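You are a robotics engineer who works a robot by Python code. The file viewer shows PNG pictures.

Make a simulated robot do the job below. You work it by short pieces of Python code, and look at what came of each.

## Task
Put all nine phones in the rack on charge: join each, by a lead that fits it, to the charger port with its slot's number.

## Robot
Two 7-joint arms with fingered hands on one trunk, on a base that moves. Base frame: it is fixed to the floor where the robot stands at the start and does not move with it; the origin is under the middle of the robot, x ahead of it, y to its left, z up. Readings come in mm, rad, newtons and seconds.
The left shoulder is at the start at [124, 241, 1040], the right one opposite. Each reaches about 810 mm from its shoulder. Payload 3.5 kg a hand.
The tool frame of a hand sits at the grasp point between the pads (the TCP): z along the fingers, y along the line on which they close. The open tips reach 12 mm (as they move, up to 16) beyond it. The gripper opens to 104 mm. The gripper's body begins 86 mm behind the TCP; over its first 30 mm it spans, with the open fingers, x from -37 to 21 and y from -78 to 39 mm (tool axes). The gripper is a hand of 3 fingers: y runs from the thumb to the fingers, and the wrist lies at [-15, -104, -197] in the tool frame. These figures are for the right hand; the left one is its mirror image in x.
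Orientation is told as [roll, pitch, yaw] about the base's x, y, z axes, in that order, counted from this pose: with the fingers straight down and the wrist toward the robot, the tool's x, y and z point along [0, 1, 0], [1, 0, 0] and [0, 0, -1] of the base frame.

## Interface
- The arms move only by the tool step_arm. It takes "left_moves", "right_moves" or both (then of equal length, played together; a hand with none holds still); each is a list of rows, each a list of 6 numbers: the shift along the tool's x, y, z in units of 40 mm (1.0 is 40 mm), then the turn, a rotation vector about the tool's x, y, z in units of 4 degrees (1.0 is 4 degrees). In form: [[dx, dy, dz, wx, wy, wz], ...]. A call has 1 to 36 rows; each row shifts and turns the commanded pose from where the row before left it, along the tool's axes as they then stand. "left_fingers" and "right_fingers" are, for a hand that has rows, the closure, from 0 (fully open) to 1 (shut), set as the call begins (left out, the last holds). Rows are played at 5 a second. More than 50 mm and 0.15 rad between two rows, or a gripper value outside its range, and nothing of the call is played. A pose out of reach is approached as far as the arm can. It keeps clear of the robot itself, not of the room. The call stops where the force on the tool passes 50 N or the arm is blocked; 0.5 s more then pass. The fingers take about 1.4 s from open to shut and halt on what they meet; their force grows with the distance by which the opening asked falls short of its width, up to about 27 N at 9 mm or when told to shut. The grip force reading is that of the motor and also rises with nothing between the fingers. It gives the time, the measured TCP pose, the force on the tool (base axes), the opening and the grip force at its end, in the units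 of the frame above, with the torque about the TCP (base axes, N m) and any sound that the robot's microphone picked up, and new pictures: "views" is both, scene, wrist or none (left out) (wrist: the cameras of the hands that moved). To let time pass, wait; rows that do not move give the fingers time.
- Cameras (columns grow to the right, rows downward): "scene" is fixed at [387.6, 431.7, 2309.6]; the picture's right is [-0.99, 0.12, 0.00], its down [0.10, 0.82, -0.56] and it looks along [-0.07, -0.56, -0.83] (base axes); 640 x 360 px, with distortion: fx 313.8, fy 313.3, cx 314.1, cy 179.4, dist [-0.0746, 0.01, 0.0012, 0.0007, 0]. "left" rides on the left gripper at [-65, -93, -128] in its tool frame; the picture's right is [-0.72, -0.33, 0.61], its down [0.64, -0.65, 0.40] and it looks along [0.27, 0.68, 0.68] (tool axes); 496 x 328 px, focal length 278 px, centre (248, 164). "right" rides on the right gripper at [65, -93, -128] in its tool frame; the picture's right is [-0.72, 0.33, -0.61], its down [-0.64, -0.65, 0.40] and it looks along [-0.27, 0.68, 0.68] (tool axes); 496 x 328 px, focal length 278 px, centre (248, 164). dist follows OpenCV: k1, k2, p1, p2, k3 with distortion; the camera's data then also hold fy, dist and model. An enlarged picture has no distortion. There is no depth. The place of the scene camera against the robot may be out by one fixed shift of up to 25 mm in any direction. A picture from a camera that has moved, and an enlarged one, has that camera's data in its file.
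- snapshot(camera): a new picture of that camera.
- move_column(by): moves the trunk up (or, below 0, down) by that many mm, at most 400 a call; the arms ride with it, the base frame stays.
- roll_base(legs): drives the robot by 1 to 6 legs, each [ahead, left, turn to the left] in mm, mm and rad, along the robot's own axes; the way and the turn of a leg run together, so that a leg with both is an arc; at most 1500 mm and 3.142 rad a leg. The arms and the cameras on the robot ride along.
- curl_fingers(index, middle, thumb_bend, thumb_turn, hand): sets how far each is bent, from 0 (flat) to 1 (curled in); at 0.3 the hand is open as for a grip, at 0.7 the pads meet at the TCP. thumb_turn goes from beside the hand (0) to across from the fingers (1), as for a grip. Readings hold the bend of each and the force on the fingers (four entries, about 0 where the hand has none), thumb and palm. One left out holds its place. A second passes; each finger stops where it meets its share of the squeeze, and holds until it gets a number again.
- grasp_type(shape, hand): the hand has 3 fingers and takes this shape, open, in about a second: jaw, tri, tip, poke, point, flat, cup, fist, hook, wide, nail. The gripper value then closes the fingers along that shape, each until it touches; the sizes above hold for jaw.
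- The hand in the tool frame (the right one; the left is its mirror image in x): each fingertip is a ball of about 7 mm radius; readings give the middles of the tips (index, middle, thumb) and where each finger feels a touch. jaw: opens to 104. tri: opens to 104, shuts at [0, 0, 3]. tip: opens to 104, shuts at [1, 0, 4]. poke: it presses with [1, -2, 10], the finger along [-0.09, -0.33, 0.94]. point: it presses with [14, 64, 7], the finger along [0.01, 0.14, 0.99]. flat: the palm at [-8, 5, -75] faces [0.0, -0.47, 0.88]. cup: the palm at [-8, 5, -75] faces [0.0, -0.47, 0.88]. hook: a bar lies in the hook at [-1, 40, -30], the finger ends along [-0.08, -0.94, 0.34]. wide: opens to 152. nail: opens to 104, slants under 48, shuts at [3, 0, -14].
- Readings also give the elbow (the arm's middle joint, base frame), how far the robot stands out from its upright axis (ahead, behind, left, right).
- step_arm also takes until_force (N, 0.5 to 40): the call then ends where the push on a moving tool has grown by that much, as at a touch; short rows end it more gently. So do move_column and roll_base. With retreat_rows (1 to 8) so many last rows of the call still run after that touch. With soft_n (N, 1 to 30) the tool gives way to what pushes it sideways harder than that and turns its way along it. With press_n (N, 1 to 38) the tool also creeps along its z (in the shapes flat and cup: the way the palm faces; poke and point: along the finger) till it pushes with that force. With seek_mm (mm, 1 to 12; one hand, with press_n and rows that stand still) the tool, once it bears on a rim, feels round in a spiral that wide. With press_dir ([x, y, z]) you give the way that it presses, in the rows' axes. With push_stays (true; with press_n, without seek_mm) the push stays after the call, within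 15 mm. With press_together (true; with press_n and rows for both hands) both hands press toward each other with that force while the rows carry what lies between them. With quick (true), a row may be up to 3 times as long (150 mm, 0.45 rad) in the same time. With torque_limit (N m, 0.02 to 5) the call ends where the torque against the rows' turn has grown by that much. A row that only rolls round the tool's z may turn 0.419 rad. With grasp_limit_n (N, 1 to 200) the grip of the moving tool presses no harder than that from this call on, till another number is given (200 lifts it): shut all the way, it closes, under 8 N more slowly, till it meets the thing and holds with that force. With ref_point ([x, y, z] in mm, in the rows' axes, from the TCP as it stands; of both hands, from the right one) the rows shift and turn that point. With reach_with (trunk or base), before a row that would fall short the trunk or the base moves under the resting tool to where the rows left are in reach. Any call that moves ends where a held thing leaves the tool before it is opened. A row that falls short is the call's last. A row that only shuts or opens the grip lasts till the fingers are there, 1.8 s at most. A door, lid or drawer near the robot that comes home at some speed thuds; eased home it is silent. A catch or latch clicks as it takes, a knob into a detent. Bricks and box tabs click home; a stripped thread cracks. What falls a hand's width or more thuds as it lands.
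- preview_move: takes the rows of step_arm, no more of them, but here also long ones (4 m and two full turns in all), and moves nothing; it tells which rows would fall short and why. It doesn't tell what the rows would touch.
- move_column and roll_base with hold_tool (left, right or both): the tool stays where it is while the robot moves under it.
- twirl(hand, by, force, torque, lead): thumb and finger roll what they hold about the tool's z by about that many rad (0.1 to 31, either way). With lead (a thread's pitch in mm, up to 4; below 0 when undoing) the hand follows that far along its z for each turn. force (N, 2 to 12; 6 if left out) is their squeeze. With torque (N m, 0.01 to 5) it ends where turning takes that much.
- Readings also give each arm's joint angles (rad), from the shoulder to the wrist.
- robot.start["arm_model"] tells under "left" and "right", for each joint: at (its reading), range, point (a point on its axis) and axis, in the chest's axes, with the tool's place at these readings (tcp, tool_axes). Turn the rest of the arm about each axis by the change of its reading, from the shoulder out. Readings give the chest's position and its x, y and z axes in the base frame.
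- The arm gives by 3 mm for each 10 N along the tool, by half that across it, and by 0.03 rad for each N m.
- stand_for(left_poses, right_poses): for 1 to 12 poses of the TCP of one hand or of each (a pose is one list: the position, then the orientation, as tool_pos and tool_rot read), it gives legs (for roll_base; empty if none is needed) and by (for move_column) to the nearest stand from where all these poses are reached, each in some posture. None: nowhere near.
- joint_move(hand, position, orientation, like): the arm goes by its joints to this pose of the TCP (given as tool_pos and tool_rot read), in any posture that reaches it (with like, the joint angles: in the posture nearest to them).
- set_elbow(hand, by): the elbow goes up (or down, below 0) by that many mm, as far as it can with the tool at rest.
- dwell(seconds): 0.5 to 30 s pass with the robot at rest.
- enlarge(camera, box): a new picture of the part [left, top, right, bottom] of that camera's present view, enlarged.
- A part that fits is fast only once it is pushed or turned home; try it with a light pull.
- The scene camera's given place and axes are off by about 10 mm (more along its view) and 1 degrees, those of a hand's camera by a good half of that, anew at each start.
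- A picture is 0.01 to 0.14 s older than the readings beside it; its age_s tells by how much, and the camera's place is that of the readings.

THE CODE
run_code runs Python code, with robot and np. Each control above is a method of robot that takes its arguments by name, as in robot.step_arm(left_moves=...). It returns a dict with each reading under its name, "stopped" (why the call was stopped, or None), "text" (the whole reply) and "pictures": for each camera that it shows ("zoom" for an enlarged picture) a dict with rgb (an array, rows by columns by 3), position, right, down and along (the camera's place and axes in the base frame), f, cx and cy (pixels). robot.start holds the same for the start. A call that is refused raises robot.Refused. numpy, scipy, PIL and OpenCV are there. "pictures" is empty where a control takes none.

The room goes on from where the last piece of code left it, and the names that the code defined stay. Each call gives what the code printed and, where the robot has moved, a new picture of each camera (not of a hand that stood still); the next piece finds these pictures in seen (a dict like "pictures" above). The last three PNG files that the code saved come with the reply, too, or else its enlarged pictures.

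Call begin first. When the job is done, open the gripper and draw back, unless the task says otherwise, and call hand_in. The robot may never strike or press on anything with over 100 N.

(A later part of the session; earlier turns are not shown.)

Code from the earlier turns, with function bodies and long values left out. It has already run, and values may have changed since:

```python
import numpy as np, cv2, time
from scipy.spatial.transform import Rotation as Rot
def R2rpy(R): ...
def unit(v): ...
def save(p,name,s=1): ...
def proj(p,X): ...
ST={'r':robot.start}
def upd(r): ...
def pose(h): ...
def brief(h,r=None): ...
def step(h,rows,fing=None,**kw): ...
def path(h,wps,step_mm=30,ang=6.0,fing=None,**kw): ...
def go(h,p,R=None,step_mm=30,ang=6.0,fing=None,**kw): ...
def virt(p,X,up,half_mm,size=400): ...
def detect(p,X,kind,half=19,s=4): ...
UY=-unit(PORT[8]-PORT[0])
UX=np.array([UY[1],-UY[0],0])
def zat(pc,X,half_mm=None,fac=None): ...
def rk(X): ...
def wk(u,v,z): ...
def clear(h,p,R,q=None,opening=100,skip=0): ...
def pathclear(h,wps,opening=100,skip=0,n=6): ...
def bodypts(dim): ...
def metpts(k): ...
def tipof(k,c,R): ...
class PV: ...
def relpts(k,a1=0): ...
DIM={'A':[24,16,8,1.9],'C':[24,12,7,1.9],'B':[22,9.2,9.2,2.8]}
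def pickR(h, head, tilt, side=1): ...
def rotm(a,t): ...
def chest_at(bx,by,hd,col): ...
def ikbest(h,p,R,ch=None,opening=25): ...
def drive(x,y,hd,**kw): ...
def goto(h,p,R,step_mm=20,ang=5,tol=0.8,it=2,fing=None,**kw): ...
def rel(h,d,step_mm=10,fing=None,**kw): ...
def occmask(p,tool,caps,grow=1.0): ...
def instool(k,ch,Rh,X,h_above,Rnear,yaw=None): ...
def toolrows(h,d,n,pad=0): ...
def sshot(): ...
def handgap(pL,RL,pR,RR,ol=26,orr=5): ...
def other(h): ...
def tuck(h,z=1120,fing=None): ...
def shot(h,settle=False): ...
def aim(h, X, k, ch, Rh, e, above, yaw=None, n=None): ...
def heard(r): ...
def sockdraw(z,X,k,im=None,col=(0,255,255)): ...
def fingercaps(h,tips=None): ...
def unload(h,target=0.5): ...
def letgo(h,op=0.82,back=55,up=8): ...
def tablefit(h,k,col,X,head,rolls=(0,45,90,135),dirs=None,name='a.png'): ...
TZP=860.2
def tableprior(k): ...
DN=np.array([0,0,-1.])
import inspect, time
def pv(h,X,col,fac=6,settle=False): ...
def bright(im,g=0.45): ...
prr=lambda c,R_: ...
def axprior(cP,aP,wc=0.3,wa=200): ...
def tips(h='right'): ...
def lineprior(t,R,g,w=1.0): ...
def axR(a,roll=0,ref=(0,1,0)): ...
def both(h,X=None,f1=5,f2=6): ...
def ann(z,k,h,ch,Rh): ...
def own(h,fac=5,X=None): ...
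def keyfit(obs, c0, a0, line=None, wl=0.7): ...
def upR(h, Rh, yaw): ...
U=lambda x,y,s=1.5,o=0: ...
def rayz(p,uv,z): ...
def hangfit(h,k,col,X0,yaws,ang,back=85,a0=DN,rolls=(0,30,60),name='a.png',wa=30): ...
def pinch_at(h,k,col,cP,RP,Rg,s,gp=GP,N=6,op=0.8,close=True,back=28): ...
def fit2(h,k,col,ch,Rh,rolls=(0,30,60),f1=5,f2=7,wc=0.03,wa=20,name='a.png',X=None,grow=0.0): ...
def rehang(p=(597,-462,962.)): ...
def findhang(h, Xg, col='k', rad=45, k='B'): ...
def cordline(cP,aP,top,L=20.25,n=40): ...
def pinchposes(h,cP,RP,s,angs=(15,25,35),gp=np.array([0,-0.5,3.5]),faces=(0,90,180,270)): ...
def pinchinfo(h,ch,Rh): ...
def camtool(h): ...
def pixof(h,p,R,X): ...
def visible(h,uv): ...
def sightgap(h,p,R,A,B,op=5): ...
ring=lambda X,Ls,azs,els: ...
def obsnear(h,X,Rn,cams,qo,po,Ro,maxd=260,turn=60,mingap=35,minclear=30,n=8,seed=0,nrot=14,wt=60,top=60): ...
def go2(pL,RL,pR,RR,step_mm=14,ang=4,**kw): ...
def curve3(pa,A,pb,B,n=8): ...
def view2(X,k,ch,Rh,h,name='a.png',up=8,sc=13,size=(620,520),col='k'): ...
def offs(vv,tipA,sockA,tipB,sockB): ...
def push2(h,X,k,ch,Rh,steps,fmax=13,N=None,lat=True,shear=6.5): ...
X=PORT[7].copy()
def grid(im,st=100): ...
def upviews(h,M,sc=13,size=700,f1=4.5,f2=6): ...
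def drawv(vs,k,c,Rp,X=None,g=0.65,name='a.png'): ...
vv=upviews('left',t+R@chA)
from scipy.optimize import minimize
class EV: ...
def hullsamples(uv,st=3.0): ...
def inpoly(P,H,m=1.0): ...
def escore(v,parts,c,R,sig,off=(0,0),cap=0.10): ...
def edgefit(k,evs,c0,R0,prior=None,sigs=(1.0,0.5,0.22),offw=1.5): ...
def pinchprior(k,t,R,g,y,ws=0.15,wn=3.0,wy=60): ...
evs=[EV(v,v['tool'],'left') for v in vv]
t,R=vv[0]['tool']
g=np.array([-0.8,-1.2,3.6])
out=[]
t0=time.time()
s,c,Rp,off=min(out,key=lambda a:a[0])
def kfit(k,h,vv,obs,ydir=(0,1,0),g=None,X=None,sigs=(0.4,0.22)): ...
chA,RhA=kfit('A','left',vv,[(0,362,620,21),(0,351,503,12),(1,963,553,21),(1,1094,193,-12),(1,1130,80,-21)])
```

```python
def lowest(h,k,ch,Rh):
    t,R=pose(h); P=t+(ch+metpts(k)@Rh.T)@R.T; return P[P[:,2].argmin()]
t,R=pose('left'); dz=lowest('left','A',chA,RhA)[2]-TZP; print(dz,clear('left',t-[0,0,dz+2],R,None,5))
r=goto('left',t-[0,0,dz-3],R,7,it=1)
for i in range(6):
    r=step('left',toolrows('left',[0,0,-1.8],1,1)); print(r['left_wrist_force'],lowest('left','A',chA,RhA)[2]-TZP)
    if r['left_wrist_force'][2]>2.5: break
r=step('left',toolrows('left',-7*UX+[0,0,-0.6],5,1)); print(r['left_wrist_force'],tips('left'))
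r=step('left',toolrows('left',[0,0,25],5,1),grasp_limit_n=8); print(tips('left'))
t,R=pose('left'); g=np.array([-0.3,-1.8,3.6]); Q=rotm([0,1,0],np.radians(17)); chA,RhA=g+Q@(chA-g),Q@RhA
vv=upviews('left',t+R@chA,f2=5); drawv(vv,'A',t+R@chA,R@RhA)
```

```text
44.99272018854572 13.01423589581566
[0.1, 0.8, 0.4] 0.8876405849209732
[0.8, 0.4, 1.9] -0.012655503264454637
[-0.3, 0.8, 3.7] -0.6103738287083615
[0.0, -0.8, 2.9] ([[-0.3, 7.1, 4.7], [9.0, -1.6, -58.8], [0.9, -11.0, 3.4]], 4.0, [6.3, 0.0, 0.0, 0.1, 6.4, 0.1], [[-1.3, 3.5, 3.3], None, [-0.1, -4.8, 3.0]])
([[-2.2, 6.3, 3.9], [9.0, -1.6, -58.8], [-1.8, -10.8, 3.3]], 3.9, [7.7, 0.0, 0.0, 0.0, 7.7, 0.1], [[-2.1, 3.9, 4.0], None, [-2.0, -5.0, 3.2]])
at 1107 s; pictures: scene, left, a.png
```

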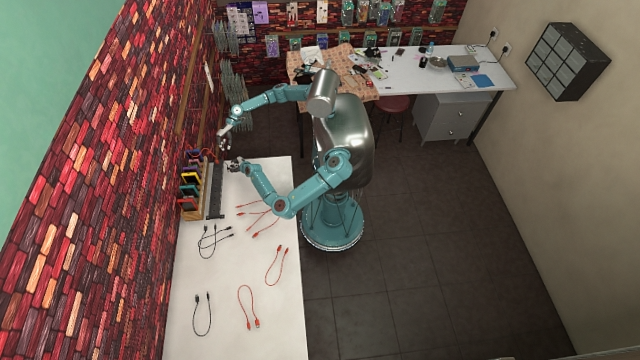

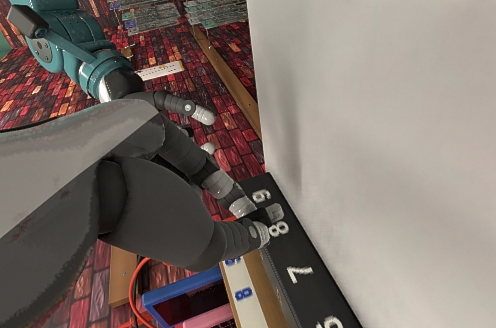

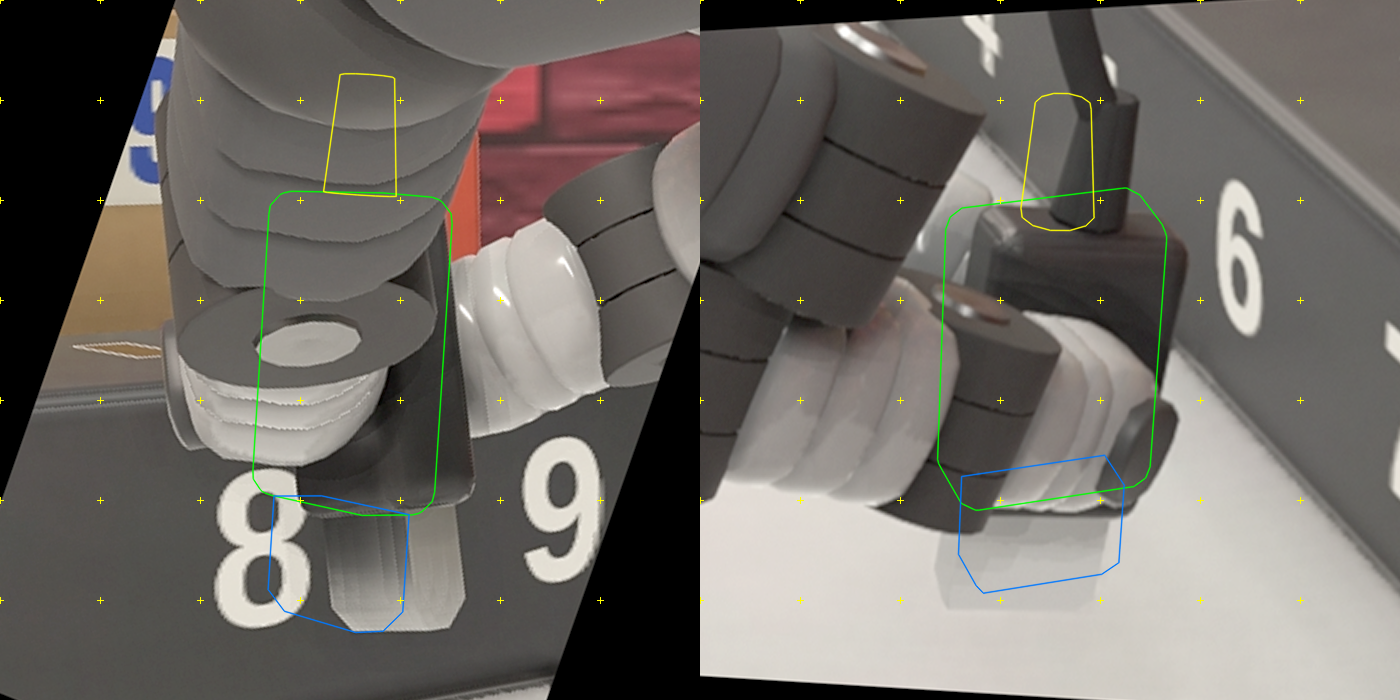

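```python
chA,RhA=kfit('A','left',vv,[(0,400,620,21),(0,388,507,12),(1,1017,590,21),(1,1088,220,-12),(1,1110,103,-21)]); pinchinfo('left',chA,RhA)
pI,RI=instool('A',chA,RhA,X,3,pose('left')[1]); print(np.degrees(R2rpy(RI)),clear('left',pI-[0,0,12],RI,None,5),clear('left',pI,RI,None,5))
```

```text
key res [-0.8 -0.5 -0.2 -1.2 -0.6  1.9  0.  -0.5 -0.1  0.5]
key [-0.2  -0.57  4.91] [-0.91 -0.02  0.41] edge -59.4 [-0.6  -0.99  4.95] [-0.92 -0.    0.39] thick [0.   1.   0.01] [0.02 0.45 0.08 0.04]
pinch centre in plug frame [ 0.8 -1.8 -1.3] pinch line [0.03 0.01 1.  ]
[ 66.92  -0.09 -91.73] 4.264851547709327 16.264851547709327
at 1107 s; pictures: a.png
```

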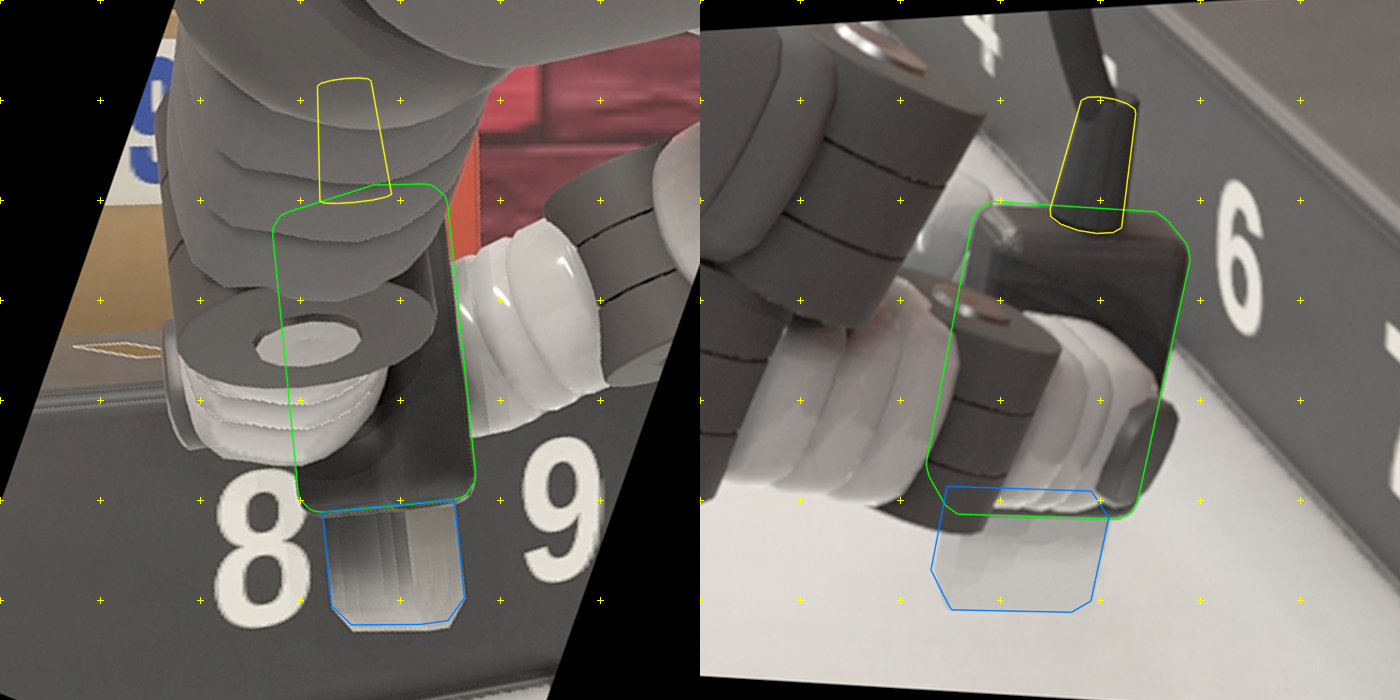

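```python
def align2(X,k,ch,Rh,h,refit=True,name='a.png',up=12,sigs=(0.5,0.22),f2=6,col=None):
    t,R=pose(h); tip=t+R@tipof(k,ch,Rh); M=(tip+X)/2+[0,0,up]; vv=upviews(h,M,sc=12,size=660,f1=4.2,f2=f2); t,R=vv[0]['tool']
    evs=[EV(v,v['tool'],h) for v in vv]; c0=t+R@ch; R0_=R@Rh; w=(0.6,250) if refit else (30,20000)
    s,c,Rp,off=edgefit(k,evs,c0,R0_,lambda c_,R_: w[0]*np.sum((c_-c0)**2)+w[1]*0.5*np.sum((R_-R0_)**2),sigs=sigs,offw=1.0)
    ch2,Rh2=R.T@(c-t),R.T@Rp; tip=tipof(k,c,Rp); A=np.eye(3)*0.25; b=A@(X-tip); ims=[]; info=[]
    for i,(z,o) in enumerate(zip(vv,off)):
        d=unit(X-z['position']); Y,sc=detect(z,X,k,half=16) if d[2]<-0.07 else (None,0); tp=tip+z['right']*o[0]+z['down']*o[1]
        z2=dict(z); z2['rgb']=bright(z['rgb'],0.7); im=PV(z2,'k').draw(k,c,Rp,o); good=Y is not None and sc>0.55 and np.linalg.norm(np.cross(Y-X,d))<3.5
        im=sockdraw(z,Y if good else X,k,im,(255,0,255) if good else (0,255,255)); ims.append(grid(im)); info.append((o.round(2).tolist(),round(float(sc),2)))
        Mx=np.eye(3)-np.outer(d,d)
        if good: A+=Mx; b+=Mx@(Y-tp)
        else: A+=0.3*Mx; b+=0.3*Mx@(X-tp)
    e=np.linalg.solve(A,b)
    if name: save(np.hstack(ims),name)
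    print('to socket',np.round([e@UX,e@UY,e[2]],2),'readings',np.round(rk(X)-rk(t+R@tipof(k,ch,Rh)),1),'lean',np.round(np.degrees([-Rp[:,0]@UX,-Rp[:,0]@UY]),1),'yaw',round(np.degrees(np.arctan(Rp[:,1]@UY/(Rp[:,1]@UX))),1),'score',round(s),info,'shift',(ch2-ch).round(1))
    return e,ch2,Rh2,vv
t,R=pose('left'); wps=[(np.r_[t[:2],pI[2]+20],RI),(pI+[0,0,20],RI),(pI+[0,0,7],RI)]; print(pathclear('left',wps,5)[:2],handgap(pI,RI,*pose('right'),5,19)[0])
r=path('left',wps[:2],8,until_force=4); r=goto('left',*wps[2],5,it=1); brief('left')
e,chA,RhA,vv=align2(X,'A',chA,RhA,'left')
```

```text
(np.float64(1.7706399775919684e-06), np.float64(23.264851547709327)) 82.14104246880751
left t 1112.9 pos [ 770.8 -665.8  930.3] rpy [ 66.7  -0.6 -91.6] F [-0.9  0.4  0.2] w 4.7 gf 7.9 stop None
to socket [ 0.45 -0.09 -9.64] readings [ 0.5  0.6 -9.5] lean [-0.3 -1.4] yaw -0.0 score -50 [([-0.05, -0.12], 0.88), ([0.16, -0.14], 0.97)] shift [0.  0.1 0.2]
at 1113 s; pictures: scene, left, a.png
```

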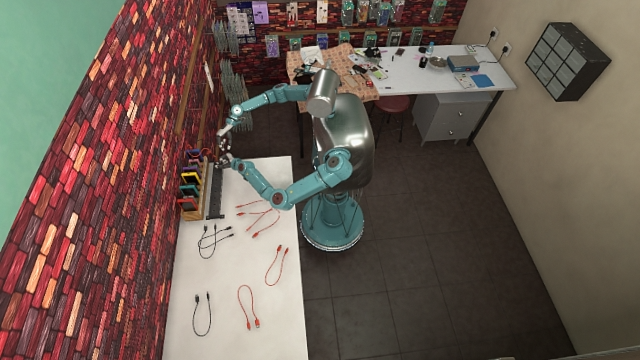

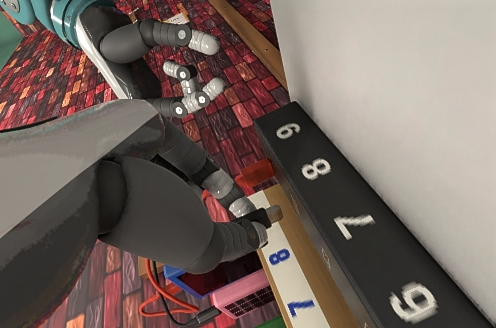

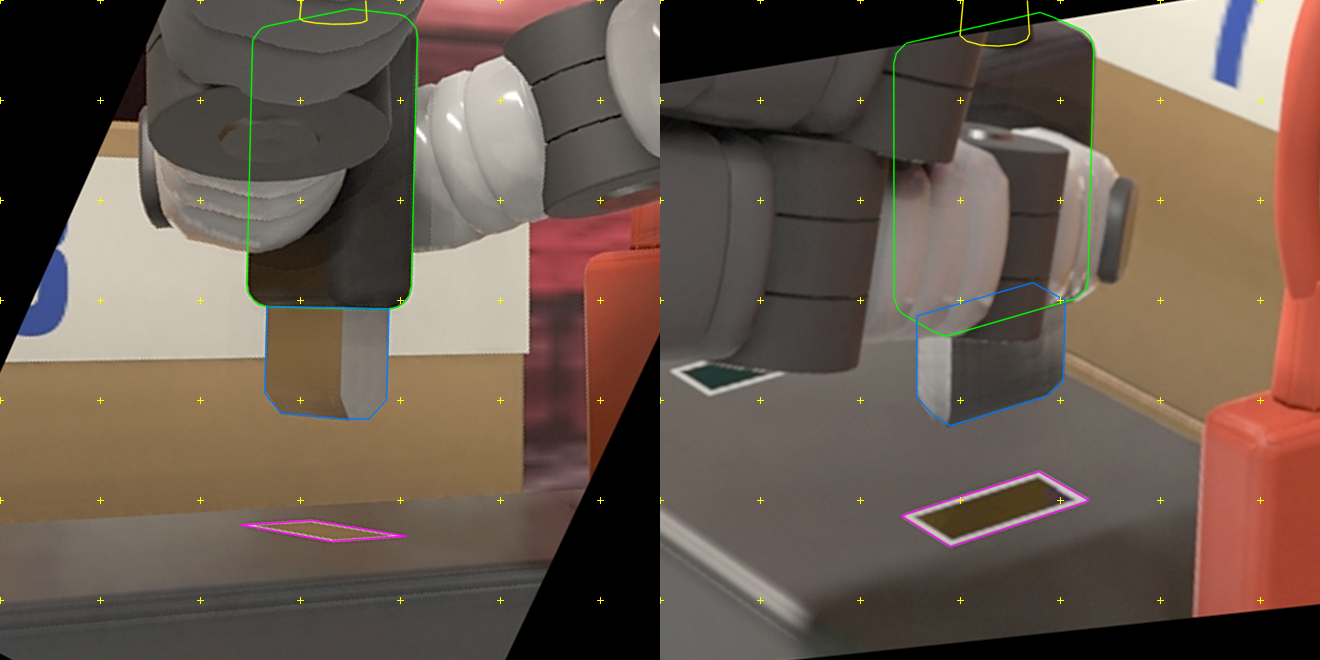

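```python
def enter2(X,k,ch,Rh,h,e,tol=0.5,depth=3.5,f2=6):
    r,ang=aim(h,X,k,ch,Rh,e,2.8)
    for i in range(4):
        e,ch,Rh,vv=align2(X,k,ch,Rh,h,f2=f2)
        if np.linalg.norm(e[:2])<tol*1.6 or i==3: break
        r=step(h,toolrows(h,[e[0]*0.8,e[1]*0.8,(e[2]+2.3)*0.7],1,1))
    if np.linalg.norm(e[:2])>1.2: return False,ch,Rh
    r=step(h,toolrows(h,[e[0]*0.7,e[1]*0.7,e[2]+0.3],2)+toolrows(h,[0,0,-depth],3,2)); t,R=pose(h)
    print('tip',np.round(rk(t+R@tipof(k,ch,Rh))-rk(X),1),'F',r[h+'_wrist_force'],tips(h),heard(r))
    view2(X,k,ch,Rh,h,'b.png',up=10); return True,ch,Rh
ok,chA,RhA=enter2(X,'A',chA,RhA,'left',e)
```

```text
to socket [-0.73 -0.45 -1.72] readings [-1.6  0.3 -1.4] lean [ 0.1 -0.8] yaw -0.4 score -43 [([0.07, 0.18], 0.0), ([-0.29, -0.04], 0.73)] shift [ 0.1 -0.2 -0.4]
to socket [-0.78  0.15 -1.85] readings [-0.3  0.  -1.6] lean [-0.1 -0.4] yaw -0.4 score -44 [([0.13, 0.2], 0.0), ([0.29, -0.43], 0.72)] shift [0.2 0.1 0.3]
tip [-0.5 -0.7 -2.1] F [0.1, -0.2, 0.5] ([[-1.9, 8.5, 4.7], [9.0, -1.6, -58.8], [0.2, -10.1, 3.1]], 4.7, [7.9, 0.0, 0.0, 0.0, 7.9, 0.1], [[-1.4, 3.2, 4.5], None, [-1.1, -4.7, 2.9]]) []
tip by readings [-0.11 -1.39 -1.14] lean [-0.2 -0.3]
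at 1116 s; pictures: scene, left, a.png, b.png
```

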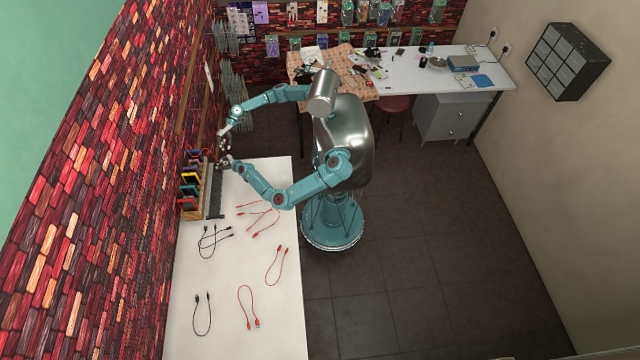

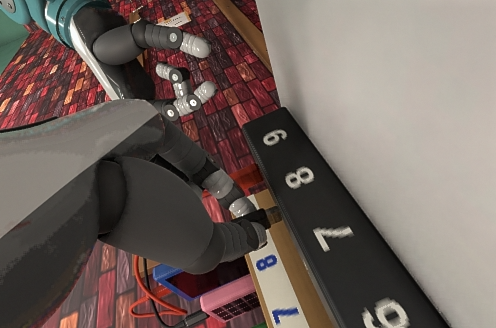

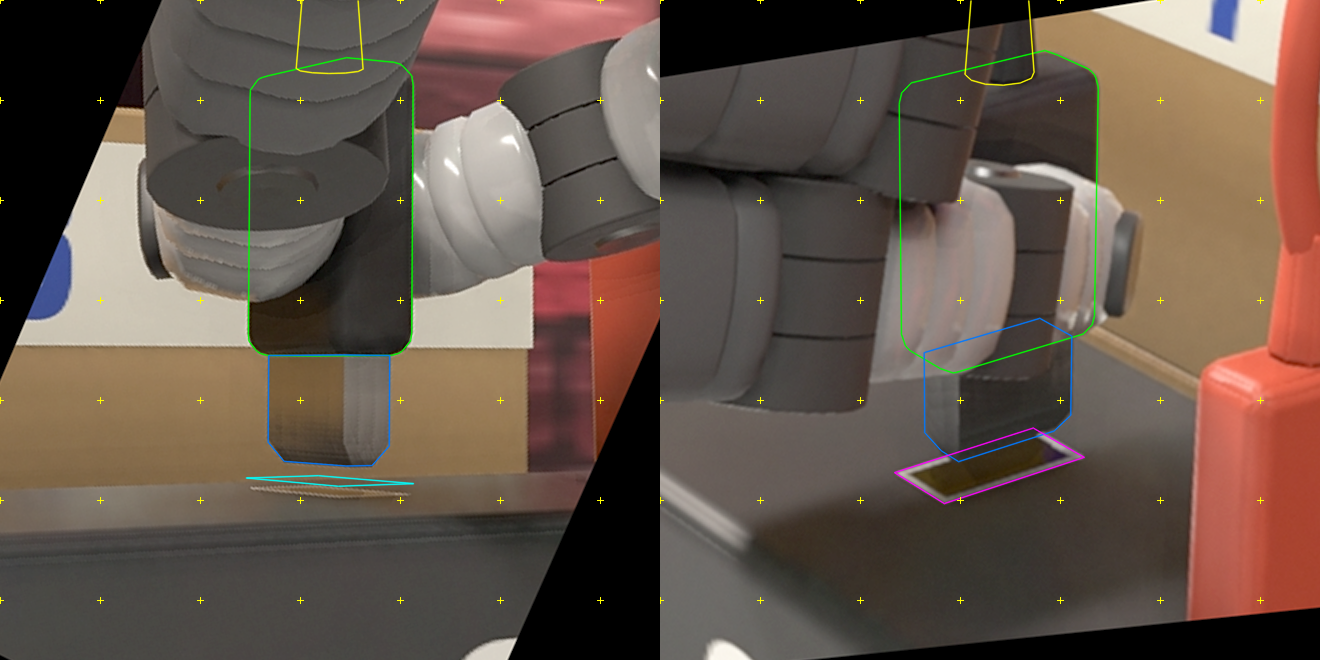

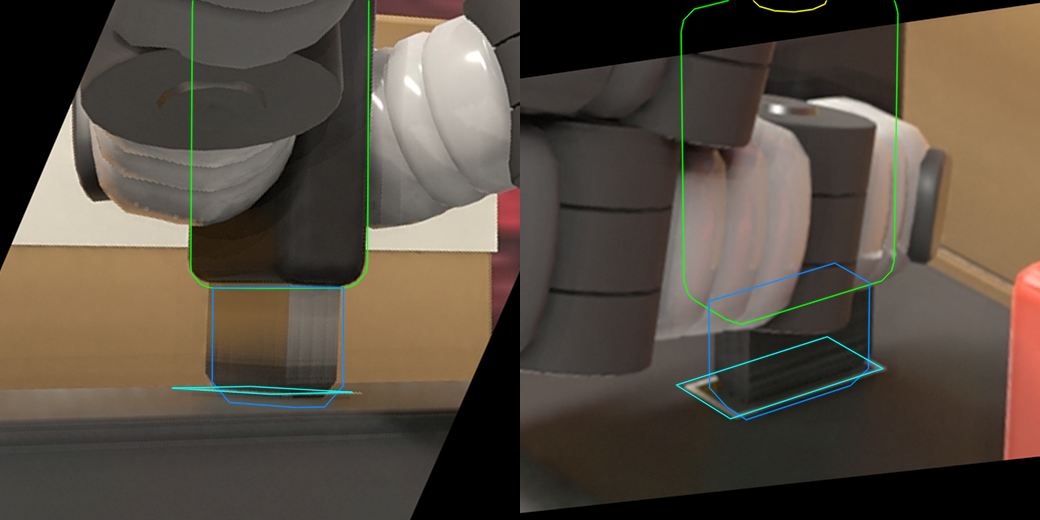

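```python
r=step('left',toolrows('left',0.4*UY-0.2*UX+[0,0,-2],2,0)); print(r['left_wrist_force'])
ok=push2('left',X,'A',chA,RhA,[2,2],fmax=5)
if not ok: ok=push2('left',X,'A',chA,RhA,[2,2,2,2,2,2],fmax=12.5,N=11)
vv,ims=view2(X,'A',chA,RhA,'left',up=10)
```

```text
[-0.4, 0.3, 3.9]
tip [-0.9 -2.  -4.8] F [-1.3 -0.6  3.9] ff 8.0 0.1 7.9 [-1.9  8.5  4.7] [  1.7 -10.3   3.5] None []
tip [-0.6 -0.5 -5.5] F [-0.7 -1.3  5.4] ff 8.0 0.0 8.1 [-1.1  8.7  3.7] [  1.7 -10.3   3.5] None []
tip [-1.2 -0.7 -6.5] F [-2.1 -0.3  6.8] ff 10.1 0.1 10.8 [-1.1  8.7  3.7] [ 1.3 -8.7  2.8] None []
tip [-1.7 -1.4 -7.5] F [-1.6  0.2  7.5] ff 9.9 0.0 10.8 [-1.1  8.7  3.7] [ 1.3 -8.7  2.8] None []
tip [-2.  -1.5 -9.1] F [-0.6  0.   9.4] ff 10.0 0.1 10.5 [-1.1  8.7  3.7] [ 1.3 -8.7  2.8] None []
tip [ -3.3  -1.3 -10.3] F [-1.9  0.5  9.3] ff 9.7 0.0 11.7 [-1.1  8.7  3.7] [ 1.3 -8.7  2.8] None []
tip [ -3.1  -0.5 -10. ] F [-0.9  2.6 11.9] ff 9.1 0.0 12.3 [-1.1  8.7  3.7] [  1.4 -10.3   2.9] None []
tip [ -2.9  -1.6 -12. ] F [-0.9  1.2 13.3] ff 9.3 0.0 12.0 [-1.1  8.7  3.7] [ 1.5 -9.3  3. ] None []
tip by readings [ -1.96  -1.28 -11.14] lean [-0.9 -0.1]
at 1121 s; pictures: scene, left, a.png
```

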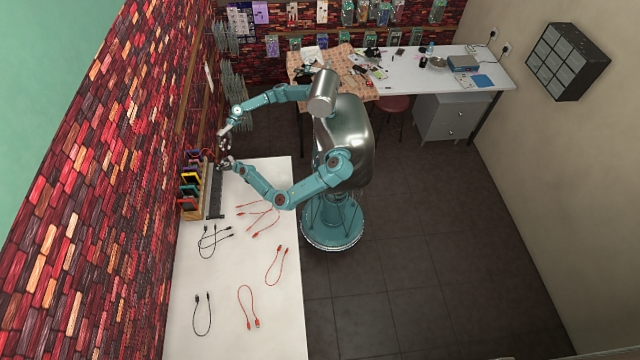

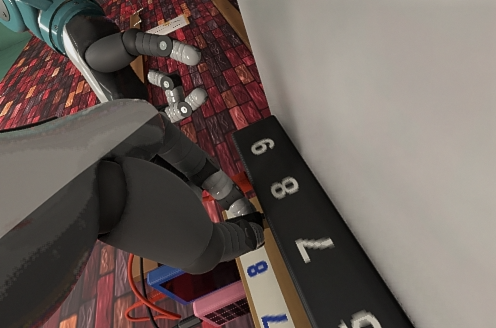

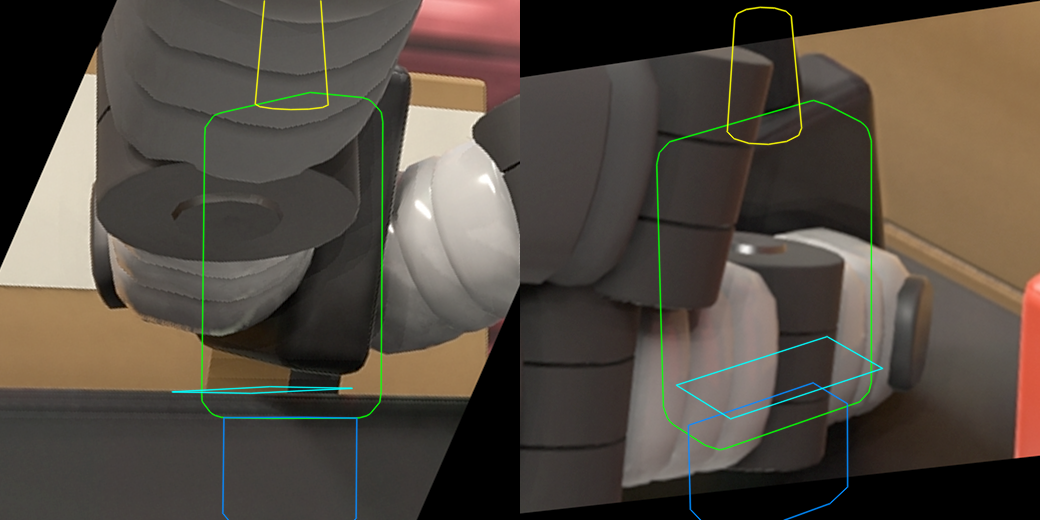

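```python
r=step('left',toolrows('left',2.6*UX+1.4*UY,3,1)); print(r['left_wrist_force'],tips('left'),heard(r))
vv,ims=view2(X,'A',chA,RhA,'left',up=10)
```

```text
[-4.4, 1.4, 12.6] ([[-1.1, 8.7, 3.7], [9.0, -1.6, -58.8], [0.8, -8.8, 2.6]], 3.5, [10.4, 0.1, 0.1, 0.0, 12.4, 0.0], [[-1.0, 4.1, 4.0], None, [1.5, -4.5, 2.8]]) []
tip by readings [ -1.04  -0.15 -11.34] lean [-0.8  0. ]
at 1122 s; pictures: scene, a.png
```

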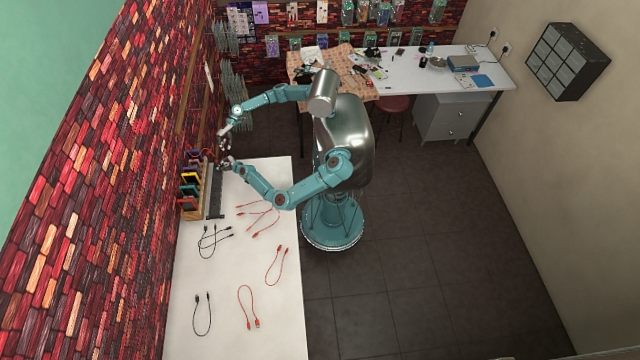

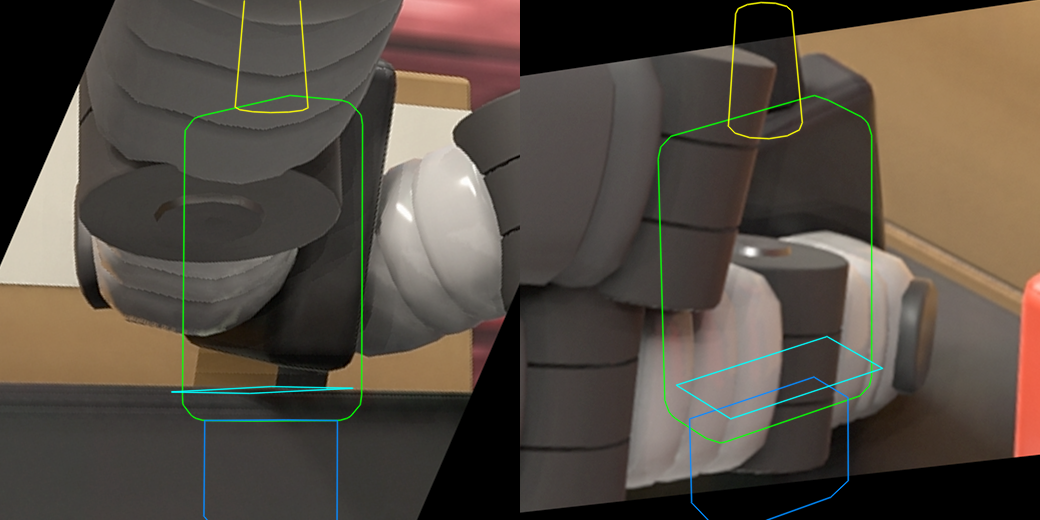

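```python
r=step('left',toolrows('left',[0,0,7],3,1)); print(r['left_wrist_force'],tips('left'),heard(r))
r=step('left',toolrows('left',1.0*UX,1,1)); print(r['left_wrist_force'],tips('left'),heard(r))
vv,ims=view2(X,'A',chA,RhA,'left',up=10)
```

```text
[-1.3, 1.1, 4.9] ([[-1.1, 8.7, 3.7], [9.0, -1.6, -58.8], [0.3, -8.8, 2.9]], 3.5, [10.8, 0.0, 0.0, 0.0, 11.2, 0.0], [[-1.3, 4.5, 4.2], None, [0.6, -4.1, 2.8]]) []
[-3.1, -0.1, 6.3] ([[-1.1, 8.7, 3.7], [9.0, -1.6, -58.8], [-0.4, -9.4, 2.8]], 3.5, [10.9, 0.0, 0.0, 0.0, 11.3, 0.0], [[-1.4, 4.0, 3.7], None, [-1.1, -4.1, 2.4]]) []
tip by readings [ 0.57  0.34 -9.31] lean [-0.4 -0.2]
at 1124 s; pictures: scene, a.png
```

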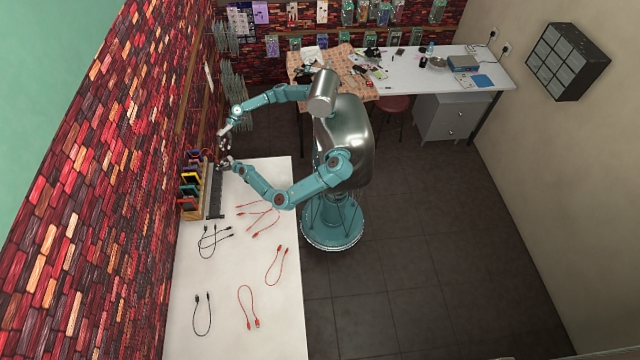

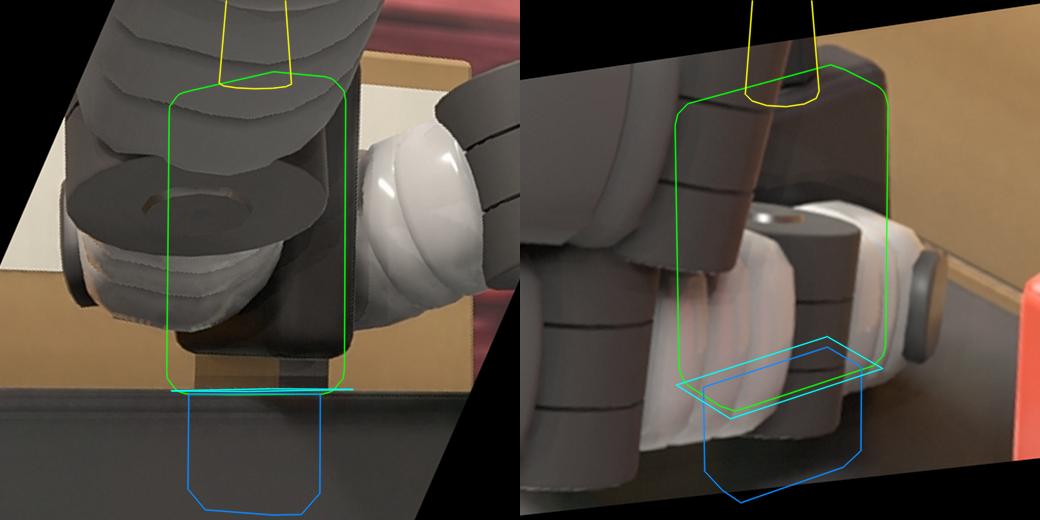

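```python
ok=push2('left',X,'A',chA,RhA,[2,2,2,1.5,1.5],fmax=13.5,N=13,lat=False)
vv,ims=view2(X,'A',chA,RhA,'left',up=10)
```

```text
tip [ 1.6  0.2 -9.6] F [-3.7  1.   8.1] ff 12.8 0.0 13.8 [-1.2  6.8  4.4] [ -1.3 -10.2   3. ] None []
tip [ -0.4   1.  -12.6] F [-2.8  0.3  7.7] ff 13.0 0.0 13.4 [-1.2  6.8  4.4] [ -1.3 -10.2   3. ] None ['heard: snap']
tip by readings [  0.25   1.3  -12.04] lean [-0.4 -0.2]
at 1125 s; pictures: scene, a.png
```

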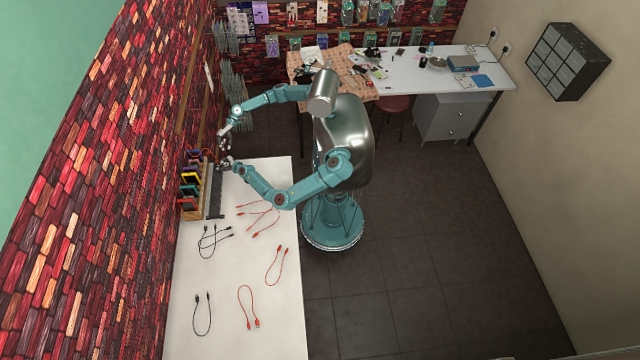

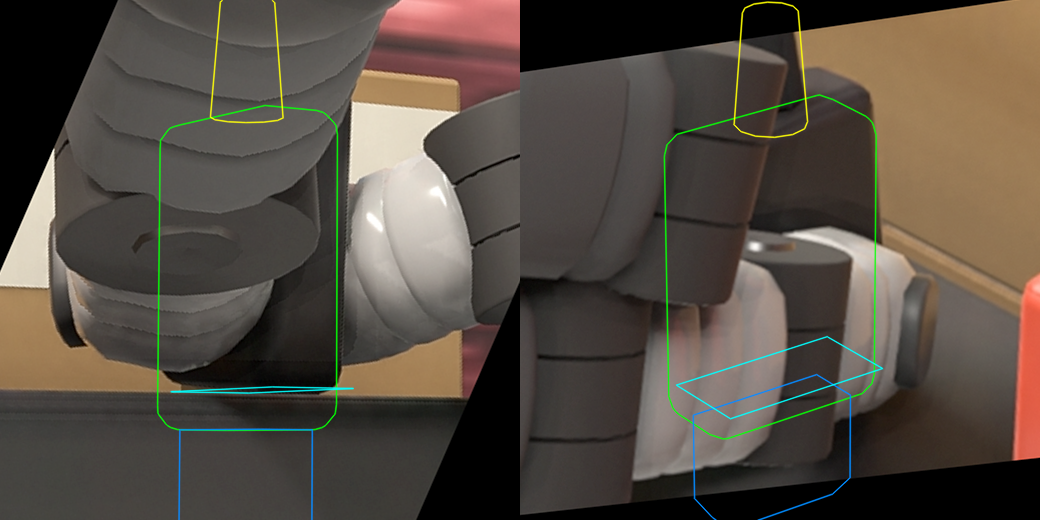

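```python
r=letgo('left',op=0.85,back=60,up=8)
r=path('left',[(np.array([640,-600,1030.]),pose('left')[1])],15); r=path('right',[(pose('right')[0]+[-50,-40,70],pose('right')[1])],15)
pr=shot('right'); a=zat(pr,wk(50,-266,60),fac=2)['rgb']; b=zat(sshot(),wk(50,-230,60),fac=6)['rgb'][:328]
save(np.hstack([bright(a,0.75),bright(b,0.75)]),'a.png',1.4)
```

```text
unload [-2.1, -0.5, 1.6]
unload [-0.9, -1.1, 0.7]
left t 1131.4 pos [ 715.3 -661.1  940.4] rpy [ 66.5  -1.7 -91.6] F [ 0.4  0.  -0.4] w 16.5 gf 0.1 stop None
at 1136 s; pictures: scene, right, left, a.png
```

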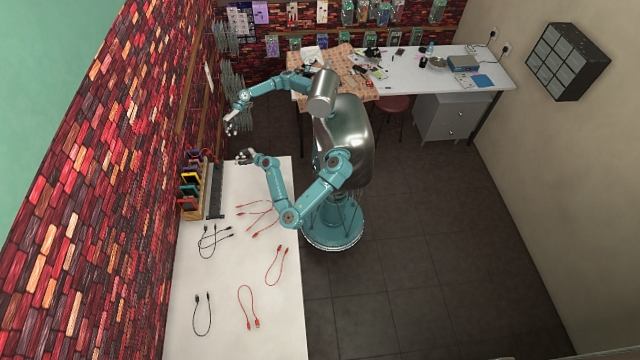

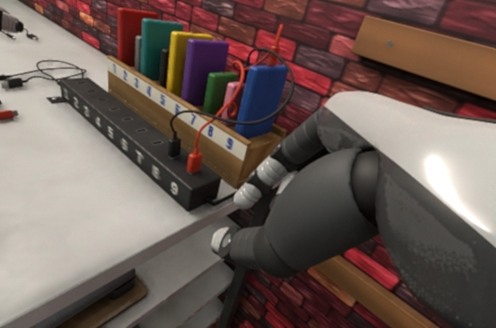

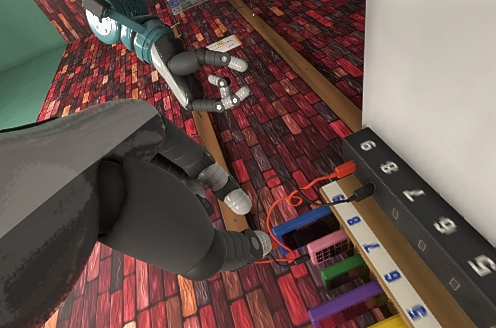

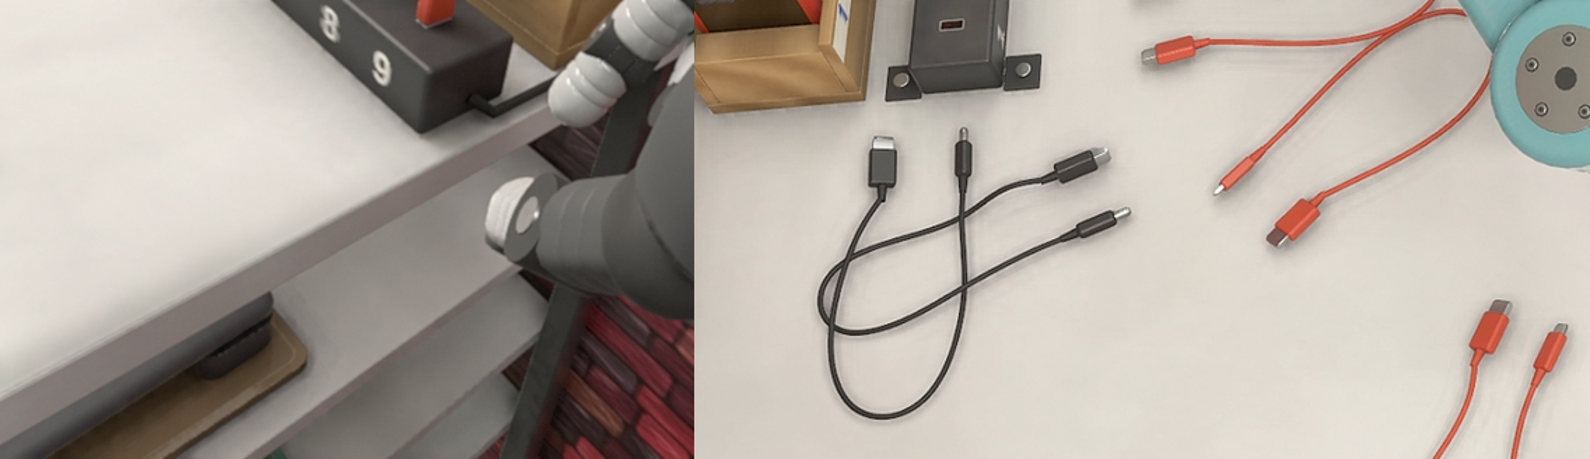

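```python
cB=np.array([778,-322,TZP+4]); Rg=pickR('right',-90,0,-1); print(np.degrees(R2rpy(Rg)))
for by,hd,col in [(-100,0,290),(-100,0,200),(-100,0.25,290),(-100,0.25,200),(-200,0.25,290),(-200,0.25,200),(-200,0.5,290),(-200,0.5,380),(-100,0.5,380)]:
    res=ikbest('right',cB,Rg,chest_at(102,by,hd,col)); print(by,hd,col,None if res is None else (round(res[0],2),res[1].round(2)))
print(rk(cB),wk(0,0,0))
```

```text
[0. 0. 0.]
-100 0 290 (np.float64(0.84), array([ 1.14,  0.44, -0.92,  1.13,  0.62, -1.09,  0.56]))
-100 0 200 (np.float64(0.65), array([ 1.31,  0.56, -0.9 ,  1.44,  0.7 , -1.35,  0.64]))
-100 0.25 290 (np.float64(0.83), array([ 0.85,  0.82, -0.67,  1.49,  0.62, -1.18,  0.68]))
-100 0.25 200 (np.float64(0.54), array([ 0.97,  0.91, -0.53,  1.73,  0.71, -1.44,  0.68]))
-200 0.25 290 (np.float64(0.73), array([ 0.98,  0.63, -0.83,  1.45,  0.5 , -1.27,  0.84]))
-200 0.25 200 (np.float64(0.47), array([ 1.15,  0.72, -0.76,  1.71,  0.61, -1.53,  0.87]))
-200 0.5 290 (np.float64(0.71), array([ 0.61,  0.98, -0.5 ,  1.73,  0.54, -1.29,  0.96]))
-200 0.5 380 (np.float64(0.94), array([ 0.54,  0.82, -0.59,  1.43,  0.41, -1.07,  0.93]))
-100 0.5 380 (np.float64(1.08), array([ 0.32,  0.98, -0.39,  1.44,  0.57, -0.91,  0.79]))
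[ -5.12  76.25 864.2 ] [ 781.48 -398.34    0.  ]
at 1136 s; pictures: none, as the robot has not moved
```

```python
r=tuck('left',1080); r=tuck('right',1080); r=upd(robot.move_column(by=90)); COL=380; drive(102,-140,0.25); brief('left'); brief('right')
cB,RB,vs=tablefit('right','B','k',np.array([778,-322,TZP+4]),-90,rolls=(0,30,60))
```

```text
base [101.3, -139.0, 0.239] None
left t 1148.5 pos [ 399.4  281.4 1167.6] rpy [-24.9 -15.4  -1.5] F [0.  1.1 0.2] w 16.5 gf 0.0 stop None
right t 1148.5 pos [ 561.6 -377.6 1170.9] rpy [ 25.  -15.1  28.8] F [ 0.6  0.5 -0.4] w 19.6 gf 0.0 stop None
-545 [ 777.44 -321.5   865.06] [-86.26   5.48  72.86] [ 0.56 -0.03 -0.31 -0.23]
-542 [ 778.16 -321.05  863.92] [-86.12   5.8  -12.97] [ 0.06  0.01 -0.04 -0.06]
-519 [ 777.03 -321.88  865.69] [-86.29   5.54  32.47] [ 0.79 -0.   -0.45 -0.44]
at 1153 s; pictures: scene, right, left, a.png
```

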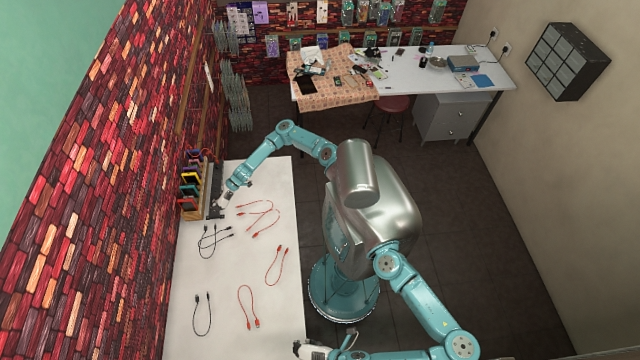

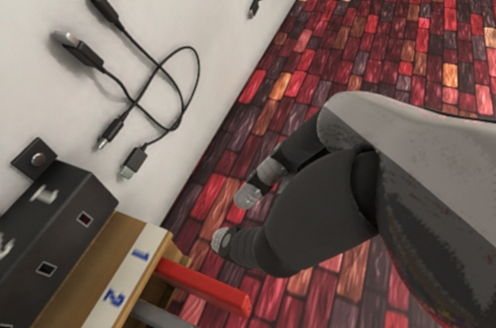

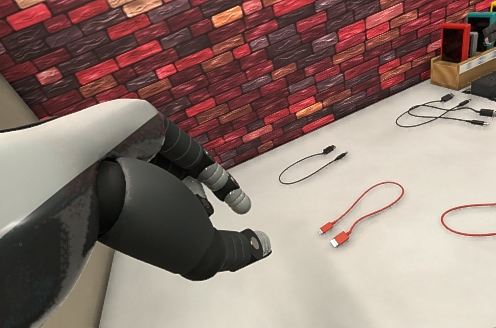

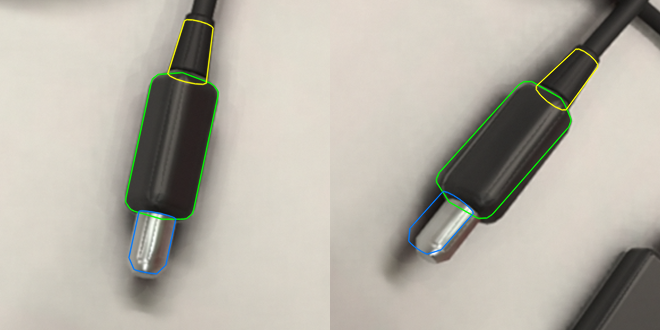

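```python
cB=np.array([777.8,-321.3,864.5]); Rg=pickR('right',-86,0,-1)
print(pathclear('right',[(cB+[0,0,110],Rg),(cB+[0,0,10],Rg)],20)[:2])
r=go('right',cB+[0,0,110],Rg,20); r=upd(robot.grasp_type(shape='nail',hand='right'))
for val in (0.7,0.9,1.0,0.8):
    r=step('right',[[0.0]*6]*6,val,grasp_limit_n=5); print(val,tips()[:2],r['right_bend'])
save(own('right',2.5,[0,0,-5])['rgb'],'a.png',1.3)
```

```text
(np.float64(5.758004380425762e-05), np.float64(3.2000000000000455))
0.7 ([[1.6, 23.4, -13.6], [-8.8, -4.0, -47.0], [1.2, -23.8, -15.3]], 31.6) [0.7, 0.93, 0.5, 1.0]
0.9 ([[2.3, 12.9, -14.0], [-8.8, -4.0, -47.0], [3.0, -12.9, -15.2]], 12.1) [0.74, 0.93, 0.5, 1.0]
1.0 ([[4.4, 4.6, -12.1], [-9.1, -3.7, -55.8], [2.8, -8.5, -15.2]], 0.2) [0.76, 0.99, 0.5, 1.0]
0.8 ([[1.1, 17.6, -13.9], [-9.4, -3.7, -47.7], [2.1, -18.1, -15.3]], 20.6) [0.72, 0.93, 0.5, 1.0]
at 1167 s; pictures: scene, right, a.png
```

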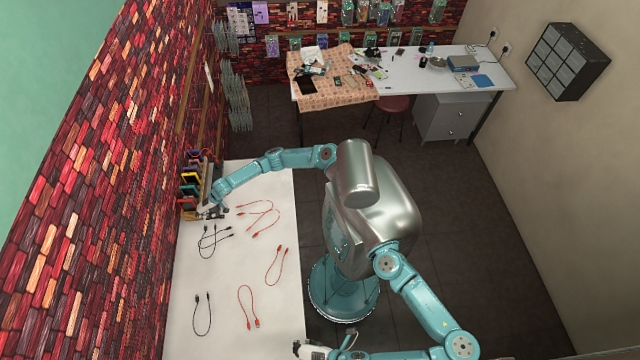

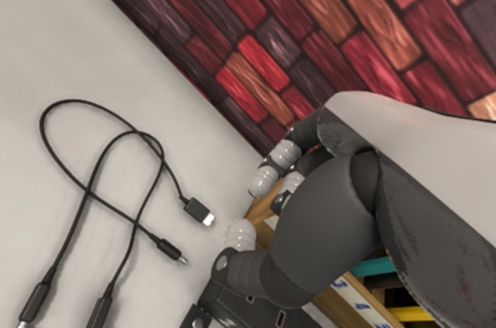

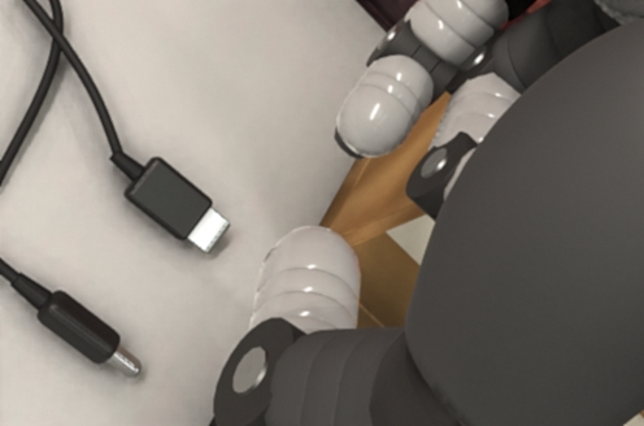

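```python
GN=np.array([2.0,0,-14.5])
def nailpick(h,k,col,c,head,side,op=0.8,lift=30,N=5):
    Rg=pickR(h,head,0,side); gn=GN*[1 if h=='right' else -1,1,1]; pg=np.r_[c[:2],TZP+8]-Rg@gn
    t,R=pose(h); wps=[(np.r_[pg[:2],max(t[2],pg[2]+80)],Rg),(pg+[0,0,25],Rg)]; e,cl,q=pathclear(h,wps,20)
    if e>2: print('no reach',e); return
    if ST['r'][h+'_shape']!='nail': upd(robot.grasp_type(shape='nail',hand=h))
    r=go(h,*wps[0],25,fing=op,grasp_limit_n=N); r=goto(h,*wps[1],15,it=1); r=goto(h,pg+[0,0,5],Rg,6,it=2,tol=0.7,until_force=3)
    ims=[own(h,4,gn)['rgb']]
    r=step(h,[[0.0]*6]*6,press_n=3); t,R=pose(h); print('on table',t-pg,r[h+'_wrist_force'],r['stopped'],tips(h)[:3]); ims.append(own(h,4,gn)['rgb'])
    r=step(h,[[0.0]*6]*6,1.0,grasp_limit_n=N,press_n=3); t,R=pose(h); print('shut',t-pg,r[h+'_wrist_force'],tips(h)); ims.append(own(h,4,gn)['rgb'])
    r=rel(h,[0,0,lift],8); print('lifted',r['stopped'],tips(h)); ims.append(own(h,4,gn)['rgb'])
    save(bright(np.vstack([np.hstack(ims[:2]),np.hstack(ims[2:])]),0.75),'a.png',1.1)
nailpick('right','B','k',cB,-86,-1)
```

```text
on table [-0.14  0.1  -0.6 ] [-0.8, -1.1, 3.2] None ([[1.1, 16.8, -13.3], [-9.4, -3.7, -47.7], [2.1, -18.1, -15.3]], 20.7, [1.2, 0.0, 0.0, 0.0, 2.7, 0.1])
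shut [-1.54 -0.5  -0.2 ] [1.4, -0.2, 1.6] ([[4.4, 7.2, -14.4], [-8.1, -4.1, -53.2], [3.8, -11.9, -15.9]], 5.6, [6.2, 0.1, 0.0, 0.1, 3.8, 0.0], [[4.4, 5.5, -11.9], None, [3.3, -7.3, -15.1]])
lifted None ([[4.2, 6.4, -13.8], [-7.1, -3.0, -56.4], [3.8, -11.9, -15.9]], 4.9, [2.9, 0.0, 0.0, 0.0, 3.0, 0.0], [[3.1, 3.0, -12.8], None, [3.2, -5.8, -15.7]])
at 1177 s; pictures: scene, right, a.png
```

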